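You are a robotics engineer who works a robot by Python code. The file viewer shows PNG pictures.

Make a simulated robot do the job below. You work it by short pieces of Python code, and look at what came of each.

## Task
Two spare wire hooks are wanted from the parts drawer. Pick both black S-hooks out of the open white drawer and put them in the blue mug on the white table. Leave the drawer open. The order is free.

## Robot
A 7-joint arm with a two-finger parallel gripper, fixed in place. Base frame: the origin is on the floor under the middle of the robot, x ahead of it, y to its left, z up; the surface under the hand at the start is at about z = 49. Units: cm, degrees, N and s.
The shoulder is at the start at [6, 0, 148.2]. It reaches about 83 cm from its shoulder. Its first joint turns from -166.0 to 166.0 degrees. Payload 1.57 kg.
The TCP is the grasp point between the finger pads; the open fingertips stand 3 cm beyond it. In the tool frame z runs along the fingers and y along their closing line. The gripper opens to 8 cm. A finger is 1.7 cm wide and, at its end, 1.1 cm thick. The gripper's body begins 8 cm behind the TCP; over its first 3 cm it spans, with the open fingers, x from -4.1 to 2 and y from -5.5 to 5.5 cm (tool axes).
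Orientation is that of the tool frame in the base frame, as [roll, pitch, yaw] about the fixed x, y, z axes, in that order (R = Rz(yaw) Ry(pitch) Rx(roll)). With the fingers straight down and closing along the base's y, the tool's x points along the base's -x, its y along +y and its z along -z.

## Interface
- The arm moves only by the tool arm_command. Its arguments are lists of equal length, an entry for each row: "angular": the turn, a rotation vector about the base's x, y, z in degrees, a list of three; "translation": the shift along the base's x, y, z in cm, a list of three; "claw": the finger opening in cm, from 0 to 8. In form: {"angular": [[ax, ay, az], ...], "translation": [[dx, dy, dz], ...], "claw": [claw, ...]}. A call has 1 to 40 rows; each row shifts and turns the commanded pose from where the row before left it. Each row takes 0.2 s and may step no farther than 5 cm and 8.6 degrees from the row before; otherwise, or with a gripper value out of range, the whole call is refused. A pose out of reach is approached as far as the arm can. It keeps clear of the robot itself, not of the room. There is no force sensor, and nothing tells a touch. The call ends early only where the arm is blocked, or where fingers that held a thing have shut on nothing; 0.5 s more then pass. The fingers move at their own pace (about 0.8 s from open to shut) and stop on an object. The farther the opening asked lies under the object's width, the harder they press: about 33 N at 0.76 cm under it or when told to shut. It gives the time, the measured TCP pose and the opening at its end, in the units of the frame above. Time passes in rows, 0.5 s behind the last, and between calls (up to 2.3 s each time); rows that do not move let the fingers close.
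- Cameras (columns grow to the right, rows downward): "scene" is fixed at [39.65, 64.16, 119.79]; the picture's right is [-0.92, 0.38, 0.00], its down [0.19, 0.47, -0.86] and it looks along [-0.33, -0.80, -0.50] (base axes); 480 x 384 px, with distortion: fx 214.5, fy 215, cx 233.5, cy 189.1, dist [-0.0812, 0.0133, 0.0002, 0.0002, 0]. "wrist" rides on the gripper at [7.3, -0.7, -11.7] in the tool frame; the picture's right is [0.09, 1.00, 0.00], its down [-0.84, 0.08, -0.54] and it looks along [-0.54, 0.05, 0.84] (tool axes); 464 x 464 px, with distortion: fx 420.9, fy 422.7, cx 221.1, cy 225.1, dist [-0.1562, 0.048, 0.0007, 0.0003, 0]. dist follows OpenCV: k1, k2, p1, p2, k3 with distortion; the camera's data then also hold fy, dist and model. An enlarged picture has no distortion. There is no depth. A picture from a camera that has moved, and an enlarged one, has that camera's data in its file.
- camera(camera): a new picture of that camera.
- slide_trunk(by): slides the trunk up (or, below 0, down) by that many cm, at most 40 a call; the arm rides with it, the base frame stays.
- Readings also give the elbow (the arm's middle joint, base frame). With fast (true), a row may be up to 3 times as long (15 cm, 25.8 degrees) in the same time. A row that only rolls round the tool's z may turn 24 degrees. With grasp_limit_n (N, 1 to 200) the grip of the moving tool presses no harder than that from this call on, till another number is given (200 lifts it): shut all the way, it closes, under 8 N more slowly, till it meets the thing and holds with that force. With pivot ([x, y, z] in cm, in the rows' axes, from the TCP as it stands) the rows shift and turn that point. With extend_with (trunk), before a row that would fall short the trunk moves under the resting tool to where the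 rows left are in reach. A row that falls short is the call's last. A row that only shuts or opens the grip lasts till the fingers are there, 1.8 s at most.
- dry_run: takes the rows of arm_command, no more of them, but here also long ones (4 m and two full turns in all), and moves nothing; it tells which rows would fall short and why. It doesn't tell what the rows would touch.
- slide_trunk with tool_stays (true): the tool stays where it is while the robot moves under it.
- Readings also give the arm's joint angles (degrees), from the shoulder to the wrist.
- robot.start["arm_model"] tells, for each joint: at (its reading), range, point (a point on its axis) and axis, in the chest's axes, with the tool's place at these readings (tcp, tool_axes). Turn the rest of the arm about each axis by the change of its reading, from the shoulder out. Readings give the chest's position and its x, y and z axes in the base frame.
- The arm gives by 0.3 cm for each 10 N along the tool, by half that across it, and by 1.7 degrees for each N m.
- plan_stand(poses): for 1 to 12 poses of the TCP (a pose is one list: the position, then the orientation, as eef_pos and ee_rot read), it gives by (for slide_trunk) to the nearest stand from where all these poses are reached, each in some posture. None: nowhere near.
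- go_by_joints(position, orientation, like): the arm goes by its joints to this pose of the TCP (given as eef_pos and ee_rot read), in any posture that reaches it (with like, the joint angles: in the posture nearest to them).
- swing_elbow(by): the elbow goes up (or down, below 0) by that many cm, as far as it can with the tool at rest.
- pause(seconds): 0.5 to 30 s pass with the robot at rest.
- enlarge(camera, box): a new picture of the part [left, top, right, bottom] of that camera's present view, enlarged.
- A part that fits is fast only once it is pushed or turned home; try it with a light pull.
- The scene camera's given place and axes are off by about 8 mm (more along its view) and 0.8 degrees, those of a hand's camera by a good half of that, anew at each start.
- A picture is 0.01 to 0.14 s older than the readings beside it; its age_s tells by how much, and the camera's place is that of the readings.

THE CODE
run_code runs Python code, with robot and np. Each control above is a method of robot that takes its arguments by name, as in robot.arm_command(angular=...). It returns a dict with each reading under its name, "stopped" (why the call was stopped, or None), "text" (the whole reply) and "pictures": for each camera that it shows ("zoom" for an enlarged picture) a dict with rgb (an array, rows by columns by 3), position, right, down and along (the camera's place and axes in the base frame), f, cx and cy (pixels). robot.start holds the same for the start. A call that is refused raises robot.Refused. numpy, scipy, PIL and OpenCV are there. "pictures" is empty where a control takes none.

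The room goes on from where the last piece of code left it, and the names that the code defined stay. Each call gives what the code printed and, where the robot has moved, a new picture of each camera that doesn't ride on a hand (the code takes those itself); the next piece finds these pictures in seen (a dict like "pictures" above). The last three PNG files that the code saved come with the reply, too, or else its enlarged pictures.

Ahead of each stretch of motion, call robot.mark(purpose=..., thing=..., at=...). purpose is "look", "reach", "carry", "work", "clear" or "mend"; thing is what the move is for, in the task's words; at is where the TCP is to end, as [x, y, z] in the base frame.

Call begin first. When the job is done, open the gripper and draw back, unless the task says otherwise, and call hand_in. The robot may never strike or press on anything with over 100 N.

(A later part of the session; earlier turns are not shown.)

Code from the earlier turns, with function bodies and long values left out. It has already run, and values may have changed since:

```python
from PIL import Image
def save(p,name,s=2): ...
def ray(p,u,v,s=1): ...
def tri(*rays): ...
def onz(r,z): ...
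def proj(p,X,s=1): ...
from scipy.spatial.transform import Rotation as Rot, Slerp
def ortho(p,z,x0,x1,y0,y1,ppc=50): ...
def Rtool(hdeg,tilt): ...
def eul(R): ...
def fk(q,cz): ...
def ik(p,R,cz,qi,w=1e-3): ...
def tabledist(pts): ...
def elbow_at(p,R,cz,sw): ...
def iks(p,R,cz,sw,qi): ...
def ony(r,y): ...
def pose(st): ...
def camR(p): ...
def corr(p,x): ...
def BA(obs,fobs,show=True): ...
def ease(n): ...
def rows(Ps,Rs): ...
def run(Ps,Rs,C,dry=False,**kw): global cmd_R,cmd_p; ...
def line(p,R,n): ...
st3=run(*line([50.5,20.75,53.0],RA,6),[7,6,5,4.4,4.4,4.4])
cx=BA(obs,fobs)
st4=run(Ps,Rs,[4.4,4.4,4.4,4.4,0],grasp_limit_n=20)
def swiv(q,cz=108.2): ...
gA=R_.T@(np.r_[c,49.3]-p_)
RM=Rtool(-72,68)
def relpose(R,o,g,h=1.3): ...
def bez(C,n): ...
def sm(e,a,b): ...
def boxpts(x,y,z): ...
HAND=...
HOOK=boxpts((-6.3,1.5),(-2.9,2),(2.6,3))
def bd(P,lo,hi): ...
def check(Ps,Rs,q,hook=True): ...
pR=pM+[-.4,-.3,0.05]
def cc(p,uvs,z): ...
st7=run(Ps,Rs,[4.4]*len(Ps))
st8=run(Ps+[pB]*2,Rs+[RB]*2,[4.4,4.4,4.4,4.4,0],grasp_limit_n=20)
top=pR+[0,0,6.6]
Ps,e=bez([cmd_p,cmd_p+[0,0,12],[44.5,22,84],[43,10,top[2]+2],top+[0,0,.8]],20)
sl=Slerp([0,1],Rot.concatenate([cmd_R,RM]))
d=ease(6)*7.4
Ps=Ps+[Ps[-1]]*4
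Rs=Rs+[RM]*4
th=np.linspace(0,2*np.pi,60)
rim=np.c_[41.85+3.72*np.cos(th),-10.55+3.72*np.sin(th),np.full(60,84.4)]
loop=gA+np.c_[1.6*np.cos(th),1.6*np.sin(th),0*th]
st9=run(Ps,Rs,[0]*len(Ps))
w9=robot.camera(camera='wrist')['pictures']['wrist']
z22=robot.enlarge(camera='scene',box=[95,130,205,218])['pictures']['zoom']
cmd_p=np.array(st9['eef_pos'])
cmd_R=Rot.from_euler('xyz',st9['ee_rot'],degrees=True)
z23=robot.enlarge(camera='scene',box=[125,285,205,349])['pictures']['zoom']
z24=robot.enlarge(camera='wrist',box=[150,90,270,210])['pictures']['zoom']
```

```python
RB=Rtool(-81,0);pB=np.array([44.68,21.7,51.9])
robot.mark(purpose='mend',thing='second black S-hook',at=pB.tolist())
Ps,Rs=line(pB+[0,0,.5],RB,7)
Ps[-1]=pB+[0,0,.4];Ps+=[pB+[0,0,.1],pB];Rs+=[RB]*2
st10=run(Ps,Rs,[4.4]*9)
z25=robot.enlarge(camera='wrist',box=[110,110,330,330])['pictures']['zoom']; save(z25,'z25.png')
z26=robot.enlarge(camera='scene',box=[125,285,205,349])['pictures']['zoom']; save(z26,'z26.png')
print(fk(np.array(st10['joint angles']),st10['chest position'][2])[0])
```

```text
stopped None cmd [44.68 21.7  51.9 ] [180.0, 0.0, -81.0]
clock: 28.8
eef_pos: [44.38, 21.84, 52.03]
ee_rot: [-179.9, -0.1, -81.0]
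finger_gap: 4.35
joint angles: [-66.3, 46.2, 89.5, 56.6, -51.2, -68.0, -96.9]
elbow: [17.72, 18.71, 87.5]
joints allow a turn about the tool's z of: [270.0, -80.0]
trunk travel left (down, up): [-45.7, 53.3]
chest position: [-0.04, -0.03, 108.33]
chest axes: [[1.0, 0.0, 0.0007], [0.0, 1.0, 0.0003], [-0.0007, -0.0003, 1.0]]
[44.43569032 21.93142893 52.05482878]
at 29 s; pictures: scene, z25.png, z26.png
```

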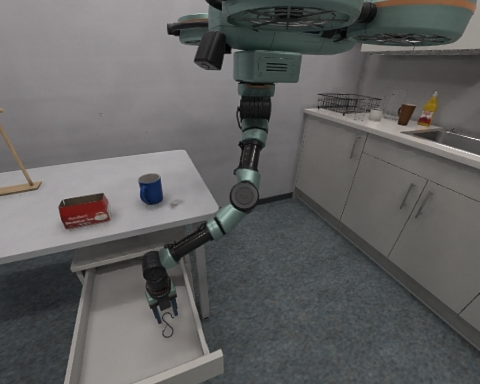

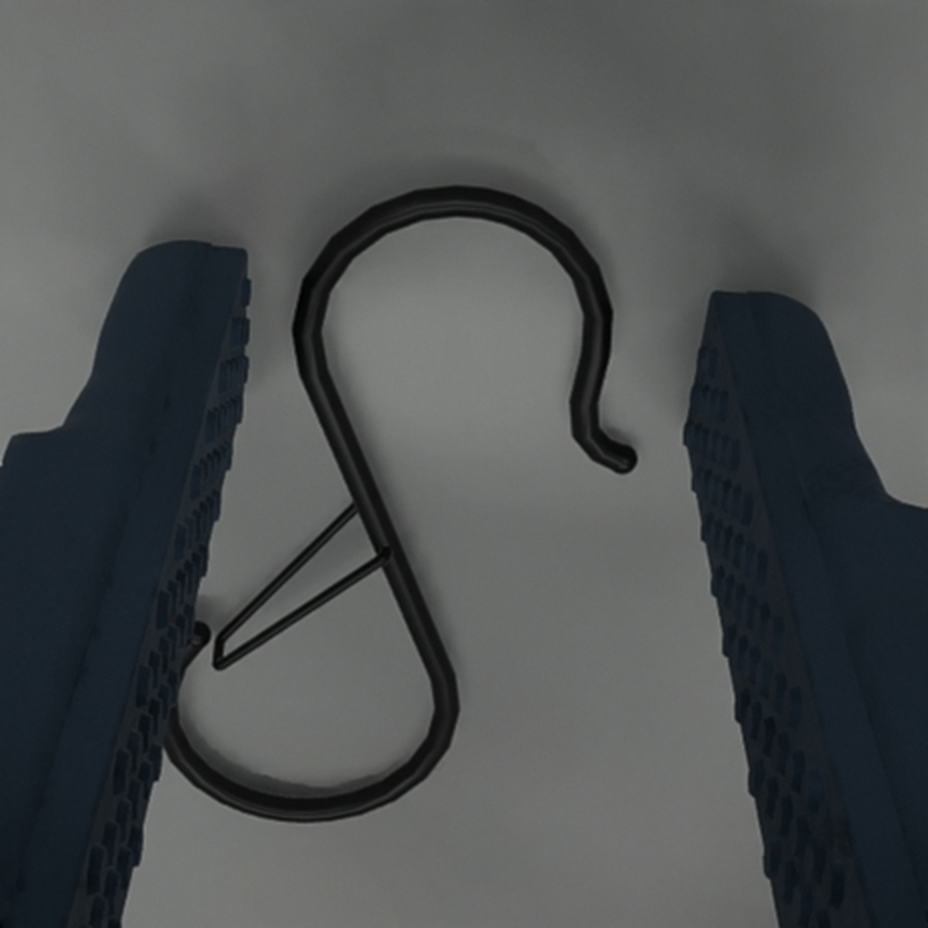

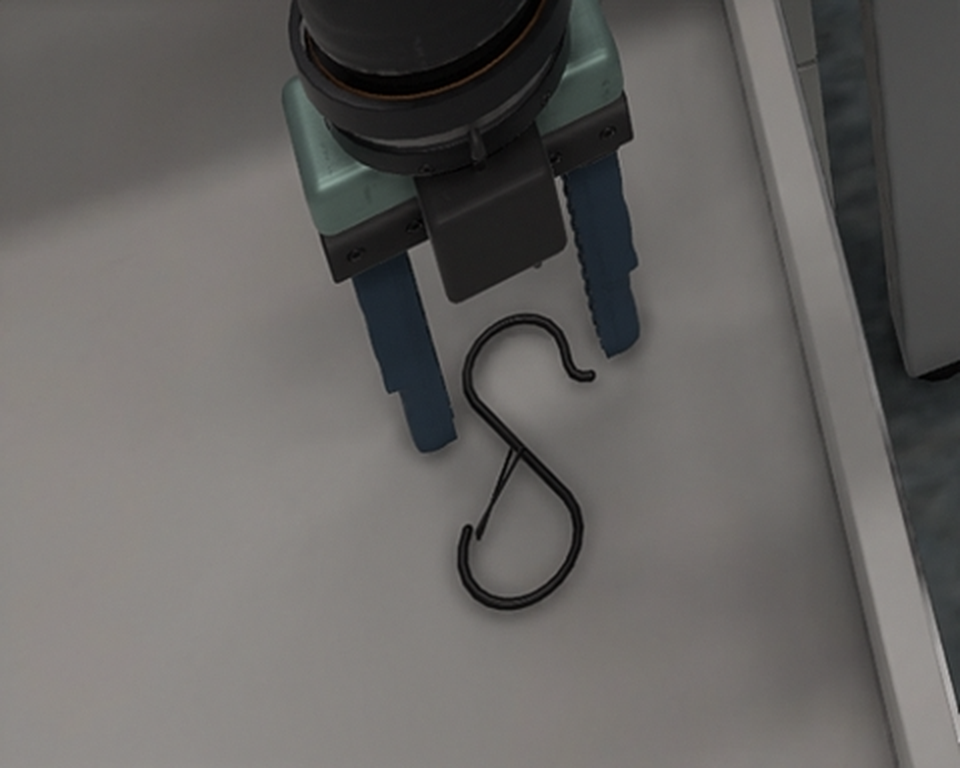

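```python
pB2=pB+[.18,-.2,0]
robot.mark(purpose='mend',thing='second black S-hook',at=pB2.tolist())
st11=run([pB2]*2,[RB]*2,[3.8,0],grasp_limit_n=20)
z27=robot.enlarge(camera='wrist',box=[110,110,330,330])['pictures']['zoom']; save(z27,'z27.png')
if st11['stopped'] is None and 2.85<st11['finger_gap']<3.1 and st11['eef_pos'][2]<52.09:
    robot.mark(purpose='carry',thing='second black S-hook to the blue mug',at=pR.round(2).tolist())
    st12=run([pB2+[0,0,h] for h in (.3,1.0,2.2,3.4,4.0)],[RB]*5,[0]*5)
    z28=robot.enlarge(camera='wrist',box=[110,110,330,330])['pictures']['zoom']; save(z28,'z28.png')
z29=robot.enlarge(camera='scene',box=[125,285,205,349])['pictures']['zoom']; save(z29,'z29.png')
```

```text
stopped None cmd [44.86 21.5  51.9 ] [180.0, 0.0, -81.0]
clock: 29.8
eef_pos: [44.66, 21.68, 52.06]
ee_rot: [-180.0, 0.1, -80.9]
finger_gap: 3.0
joint angles: [-65.5, 46.2, 89.2, 56.3, -50.9, -68.0, -97.6]
elbow: [17.57, 18.37, 87.62]
joints allow a turn about the tool's z of: [270.0, -80.0]
trunk travel left (down, up): [-45.7, 53.3]
chest position: [-0.01, -0.02, 108.31]
chest axes: [[1.0, 0.0, 0.0004], [0.0, 1.0, 0.0001], [-0.0004, -0.0001, 1.0]]
stopped None cmd [44.86 21.5  55.9 ] [180.0, 0.0, -81.0]
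clock: 31.2
eef_pos: [44.78, 21.59, 56.06]
ee_rot: [179.9, 0.3, -80.8]
finger_gap: 3.0
joint angles: [-70.7, 48.7, 90.9, 66.9, -51.1, -74.4, -101.3]
elbow: [16.19, 19.99, 88.4]
joints allow a turn about the tool's z of: [280.0, -80.0]
trunk travel left (down, up): [-45.7, 53.3]
chest position: [-0.0, -0.02, 108.4]
chest axes: [[1.0, 0.0, 0.0], [0.0, 1.0, 0.0], [0.0, 0.0, 1.0]]
at 31 s; pictures: scene, z27.png, z28.png, z29.png
```

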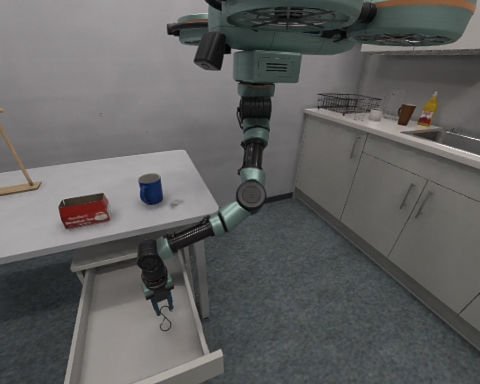

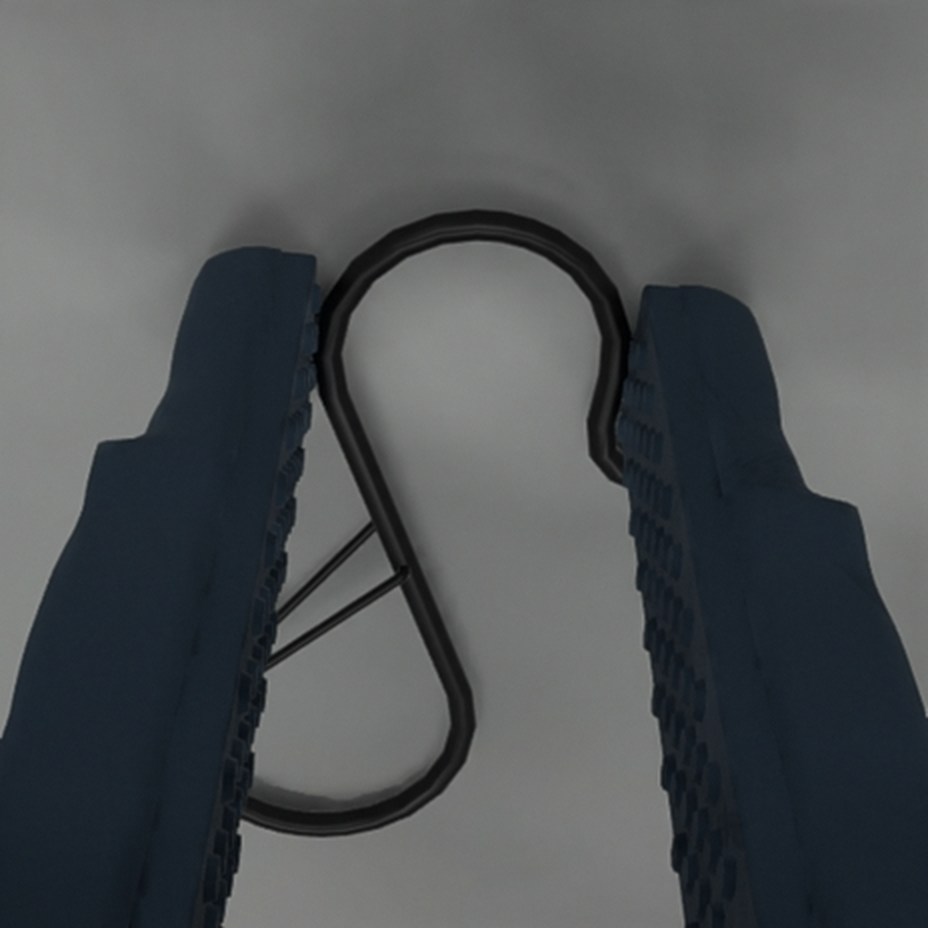

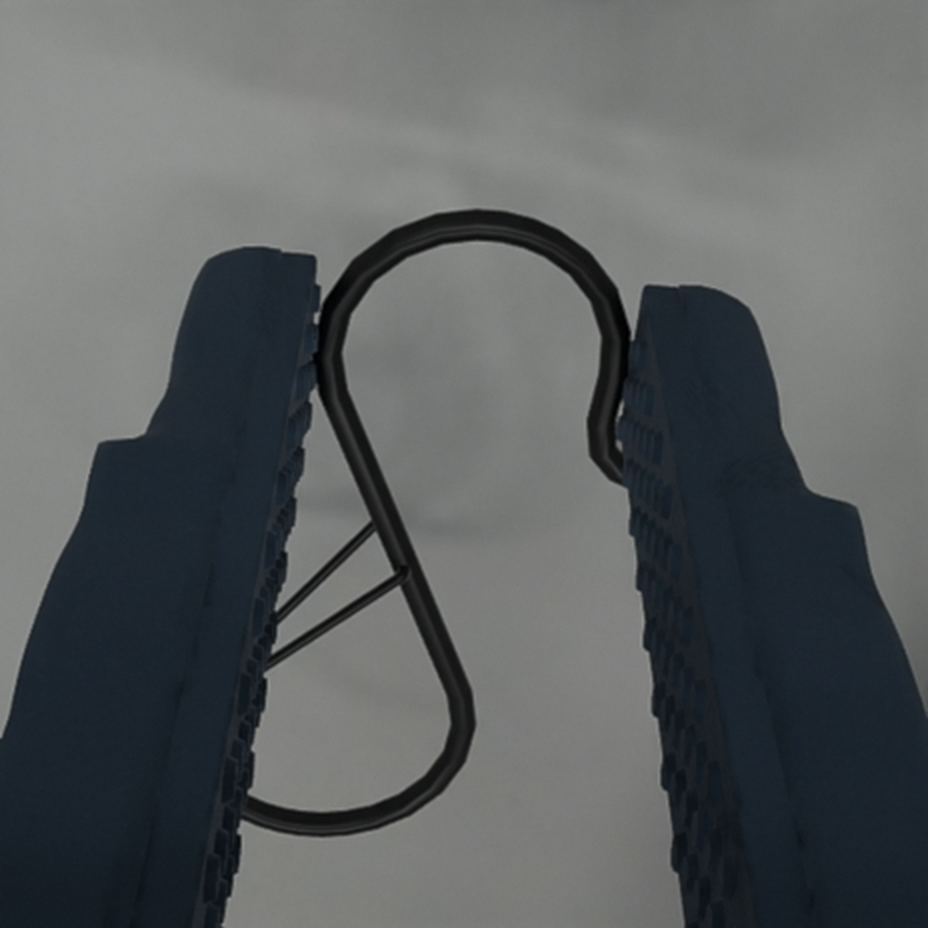

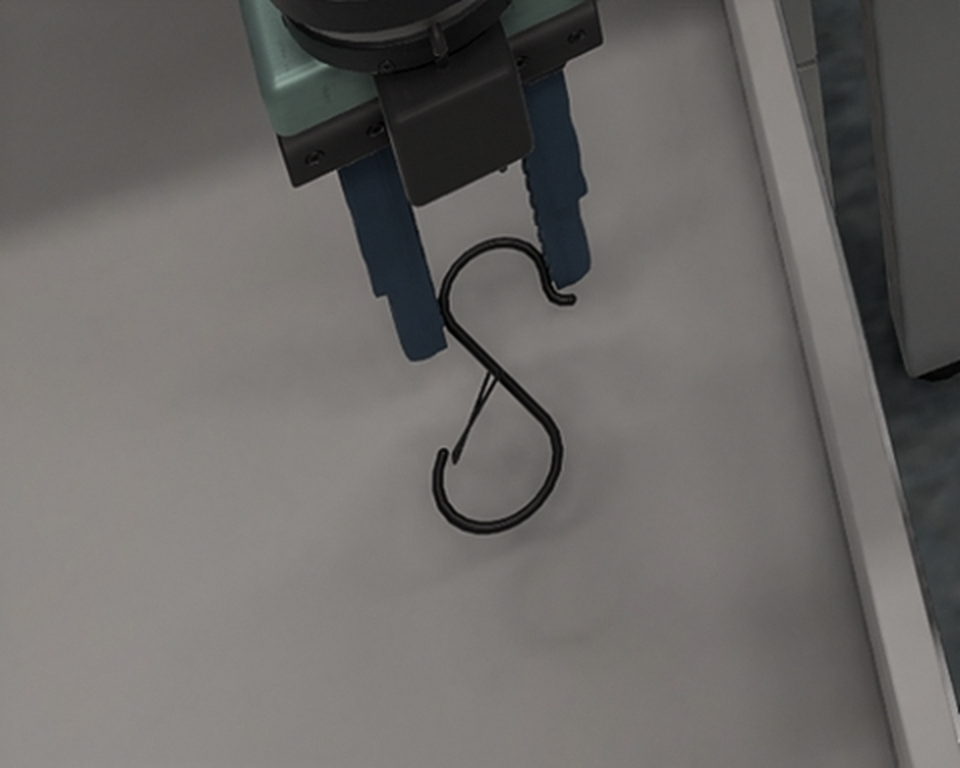

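```python
Ps,e=bez([cmd_p,cmd_p+[0,0,10],[44.5,21.5,84],[43,10,top[2]+2],top+[0,0,.8]],20)
sl=Slerp([0,1],Rot.concatenate([cmd_R,RM]));Rs=[sl(t) for t in sm(e,.06,.95)]
Ps=Ps+[Ps[-1]]*4;Rs=Rs+[RM]*4
for i in range(6): Ps[18+i]=Ps[18+i]-[0,0,d[i]]
cl=min(bd(p+R.apply(np.r_[HAND,HOOK]),[23,-55,72],[140,6,75.2]) for p,R in zip(Ps,Rs))
rc=min(np.linalg.norm((p+R.apply(loop))[:,None]-rim[None],axis=2).min() for p,R in zip(Ps,Rs))
t=run(Ps,Rs,[0]*len(Ps),dry=True)['text'];print(cl,rc,t)
assert cl>3 and rc>1.3 and 'every row' in t
robot.mark(purpose='carry',thing='second black S-hook into the blue mug',at=pR.round(2).tolist())
st13=run(Ps,Rs,[0]*len(Ps))
w13=robot.camera(camera='wrist')['pictures']['wrist']; save(w13,'w13.png')
z30=robot.enlarge(camera='scene',box=[95,130,205,218])['pictures']['zoom']; save(z30,'z30.png')
```

```text
max step 3.72 6.0
4.3 1.5139676478471316 every row is in reach
stopped None cmd [40.51 -9.02 86.87] [180.0, -68.0, -72.0]
clock: 36.2
eef_pos: [40.37, -8.87, 86.9]
ee_rot: [179.6, -68.0, -71.7]
finger_gap: 2.99
joint angles: [-96.8, 25.6, 87.6, 125.6, -88.1, -81.9, -130.4]
elbow: [7.51, 13.39, 81.34]
joints allow a turn about the tool's z of: [300.0, -40.0]
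trunk travel left (down, up): [-45.7, 53.3]
chest position: [-0.0, -0.02, 108.43]
chest axes: [[1.0, 0.0, 0.0], [0.0, 1.0, 0.0], [0.0, 0.0, 1.0]]
at 36 s; pictures: scene, w13.png, z30.png
```

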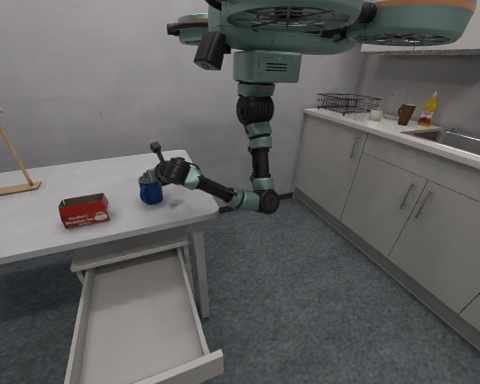

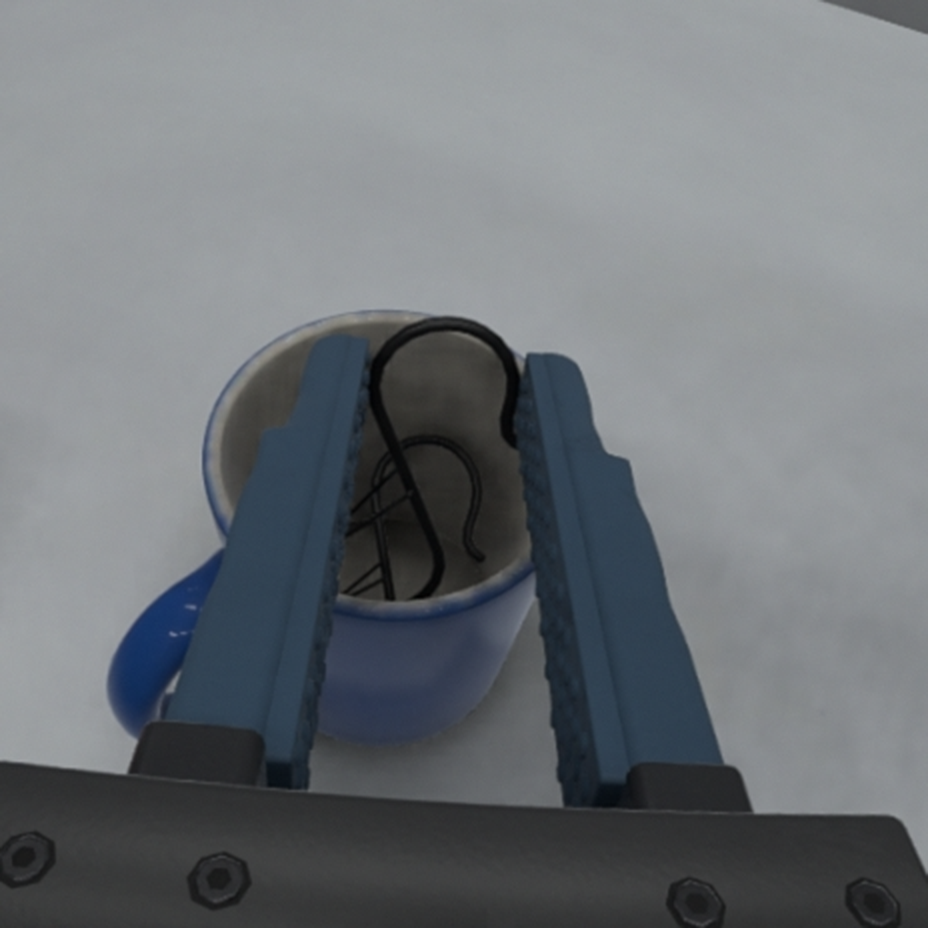

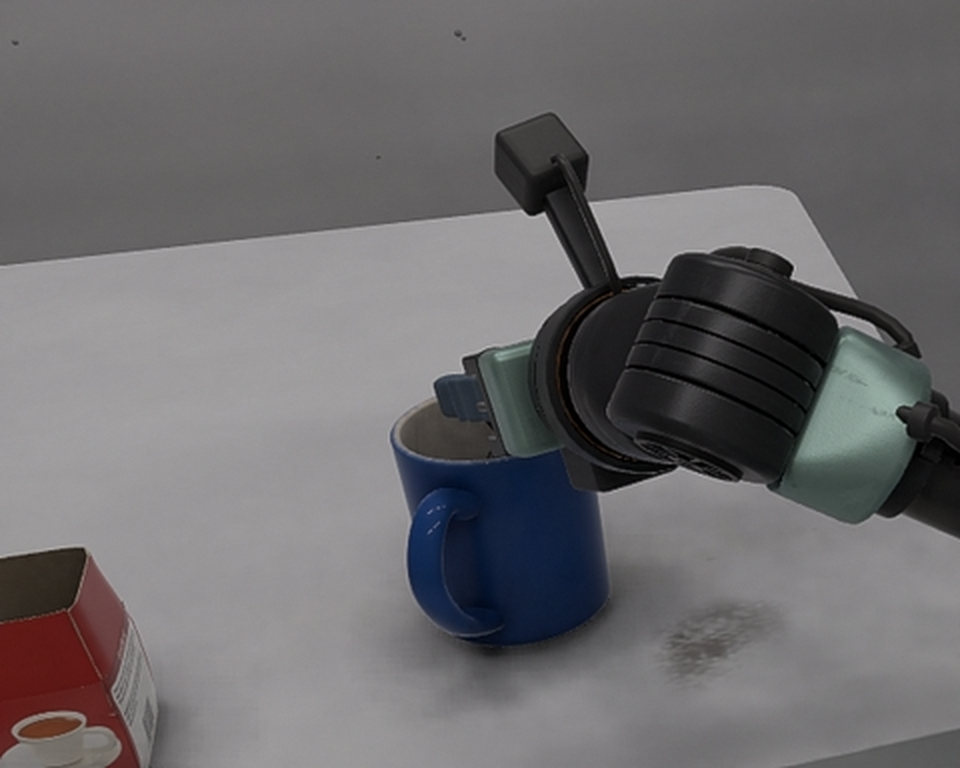

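```python
pE=pR+[-1.2,6,11]
Ps,Rs=line(pE,RM,6);Ps=[pR]*2+Ps;Rs=[RM]*2+Rs;C=[4.4,4.4,4.4,5.5,7,8,8,8]
t=run(Ps,Rs,C,dry=True)['text'];assert 'every row' in t
robot.mark(purpose='clear',thing='second black S-hook in the blue mug',at=pE.round(2).tolist())
st14=run(Ps,Rs,C)
w14=robot.camera(camera='wrist')['pictures']['wrist']; save(w14,'w14.png')
u,v=proj(corr(w14,cx),[41.85,-10.55,84.4])[0]
z31=robot.enlarge(camera='wrist',box=[int(u-75),int(v-70),int(u+75),int(v+80)])['pictures']['zoom']; save(z31,'z31.png')
z32=robot.enlarge(camera='scene',box=[0,130,280,384])['pictures']['zoom']; save(z32,'z32.png',3)
```

```text
max step 3.03 0.0
stopped None cmd [39.31 -3.02 97.87] [180.0, -68.0, -72.0]
clock: 38.5
eef_pos: [39.65, -3.02, 97.82]
ee_rot: [-179.4, -68.1, -72.6]
finger_gap: 8.02
joint angles: [-85.9, 42.5, 64.2, 127.5, -106.7, -82.6, -142.3]
elbow: [10.15, 20.95, 87.04]
joints allow a turn about the tool's z of: [310.0, -30.0]
trunk travel left (down, up): [-45.7, 53.3]
chest position: [-0.0, -0.02, 108.37]
chest axes: [[1.0, 0.0, 0.0], [0.0, 1.0, 0.0], [0.0, 0.0, 1.0]]
at 39 s; pictures: scene, w14.png, z31.png, z32.png
```

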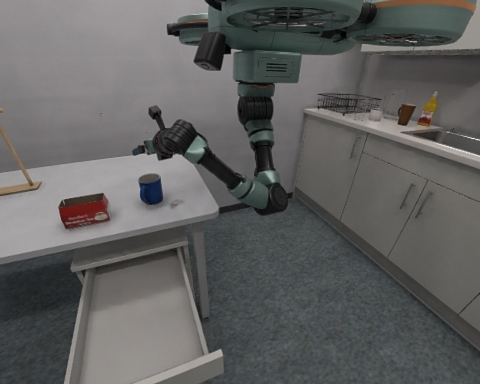

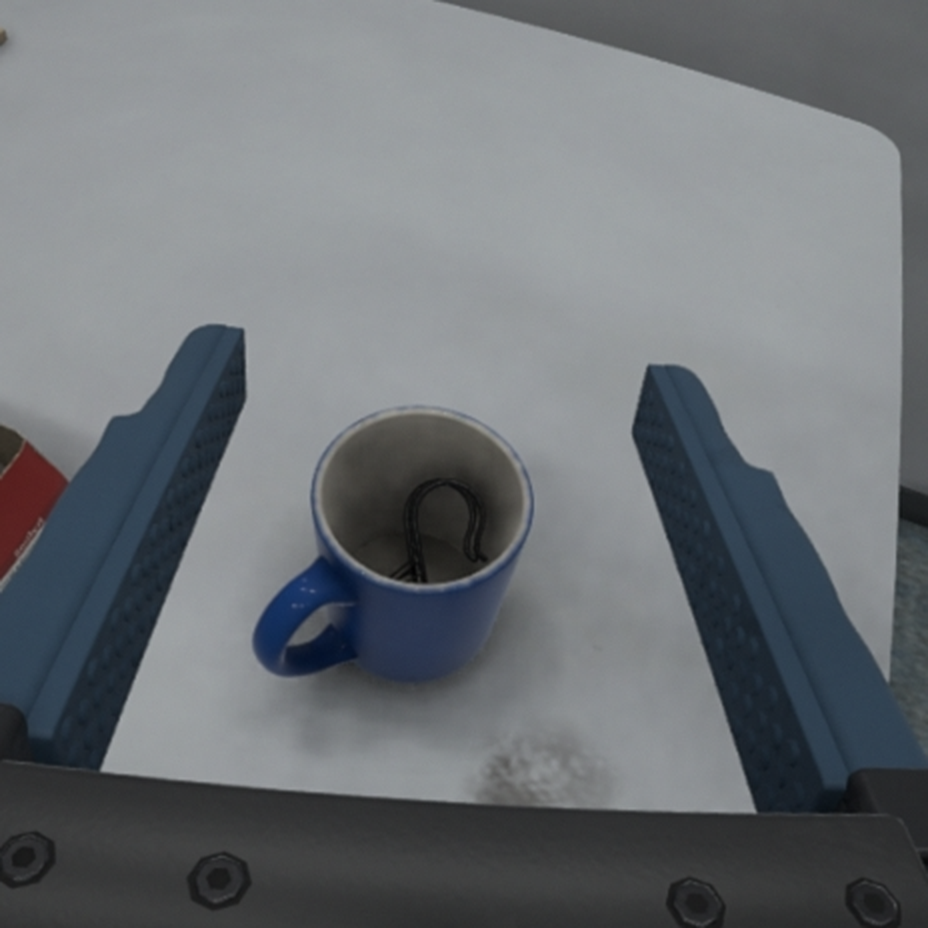

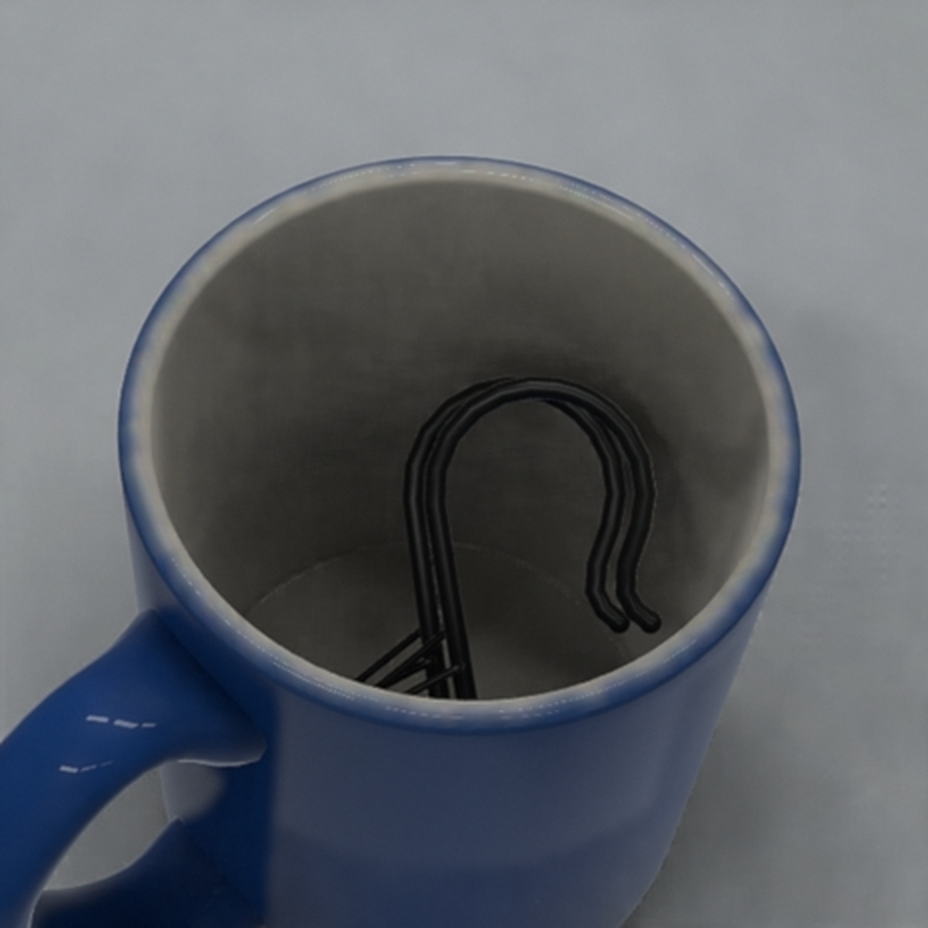

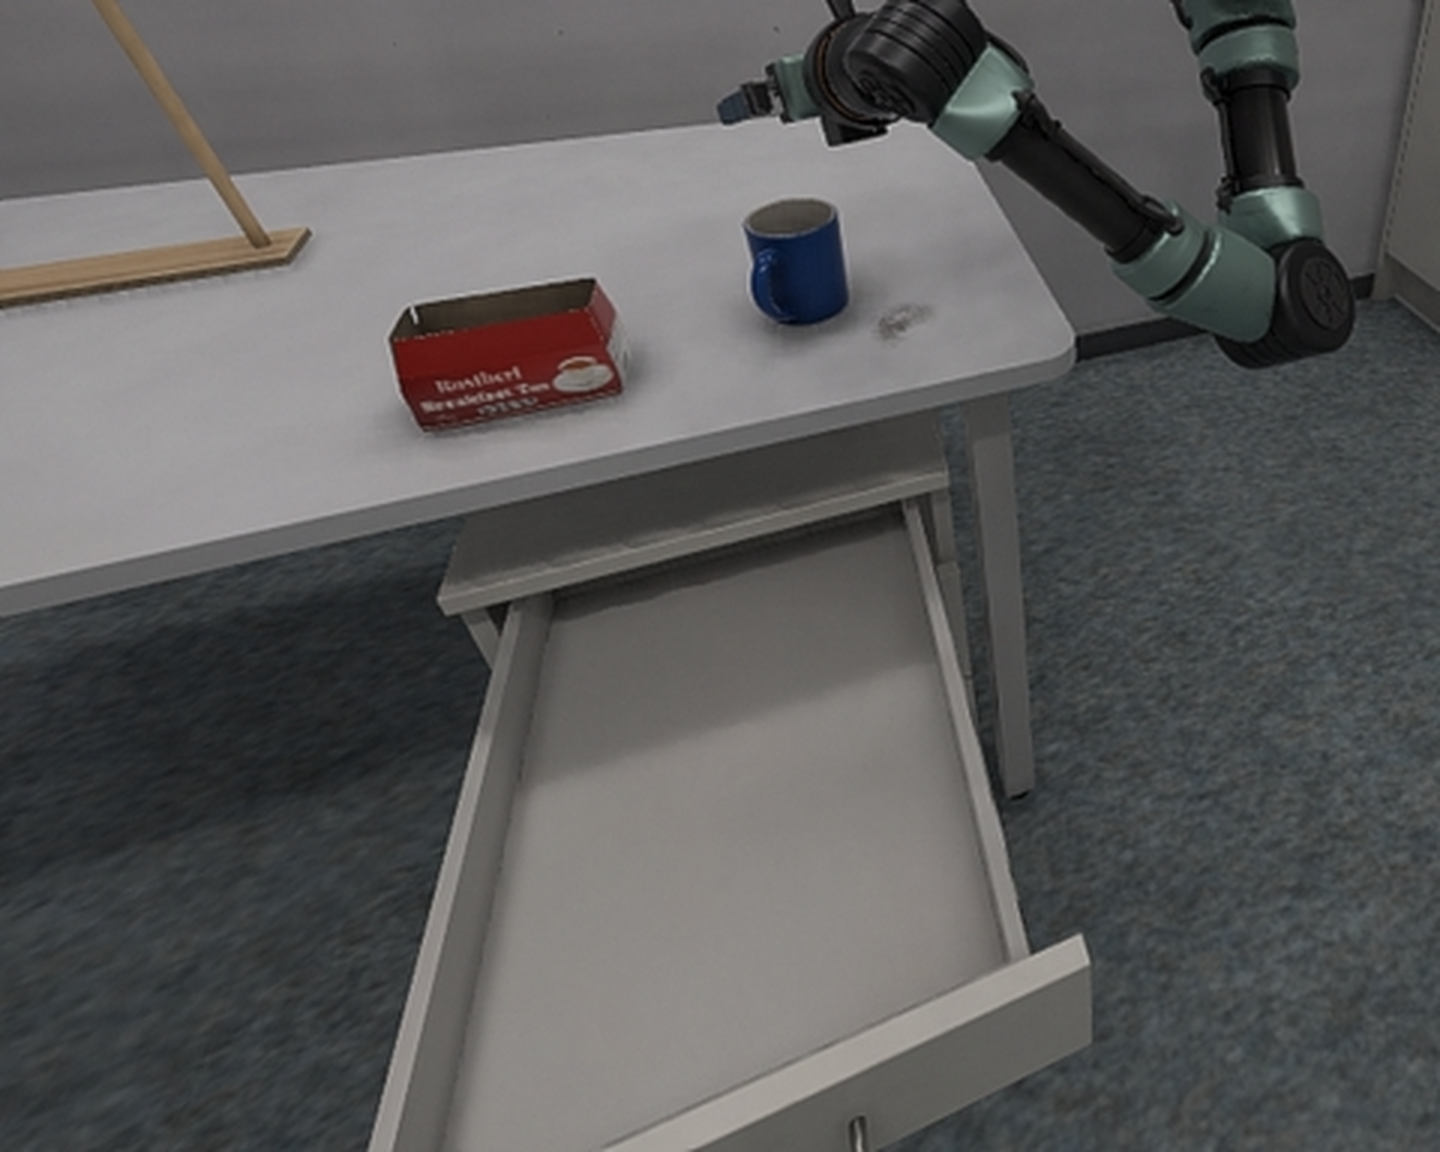

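Request:
hand_in()

```text
Handed in.
```

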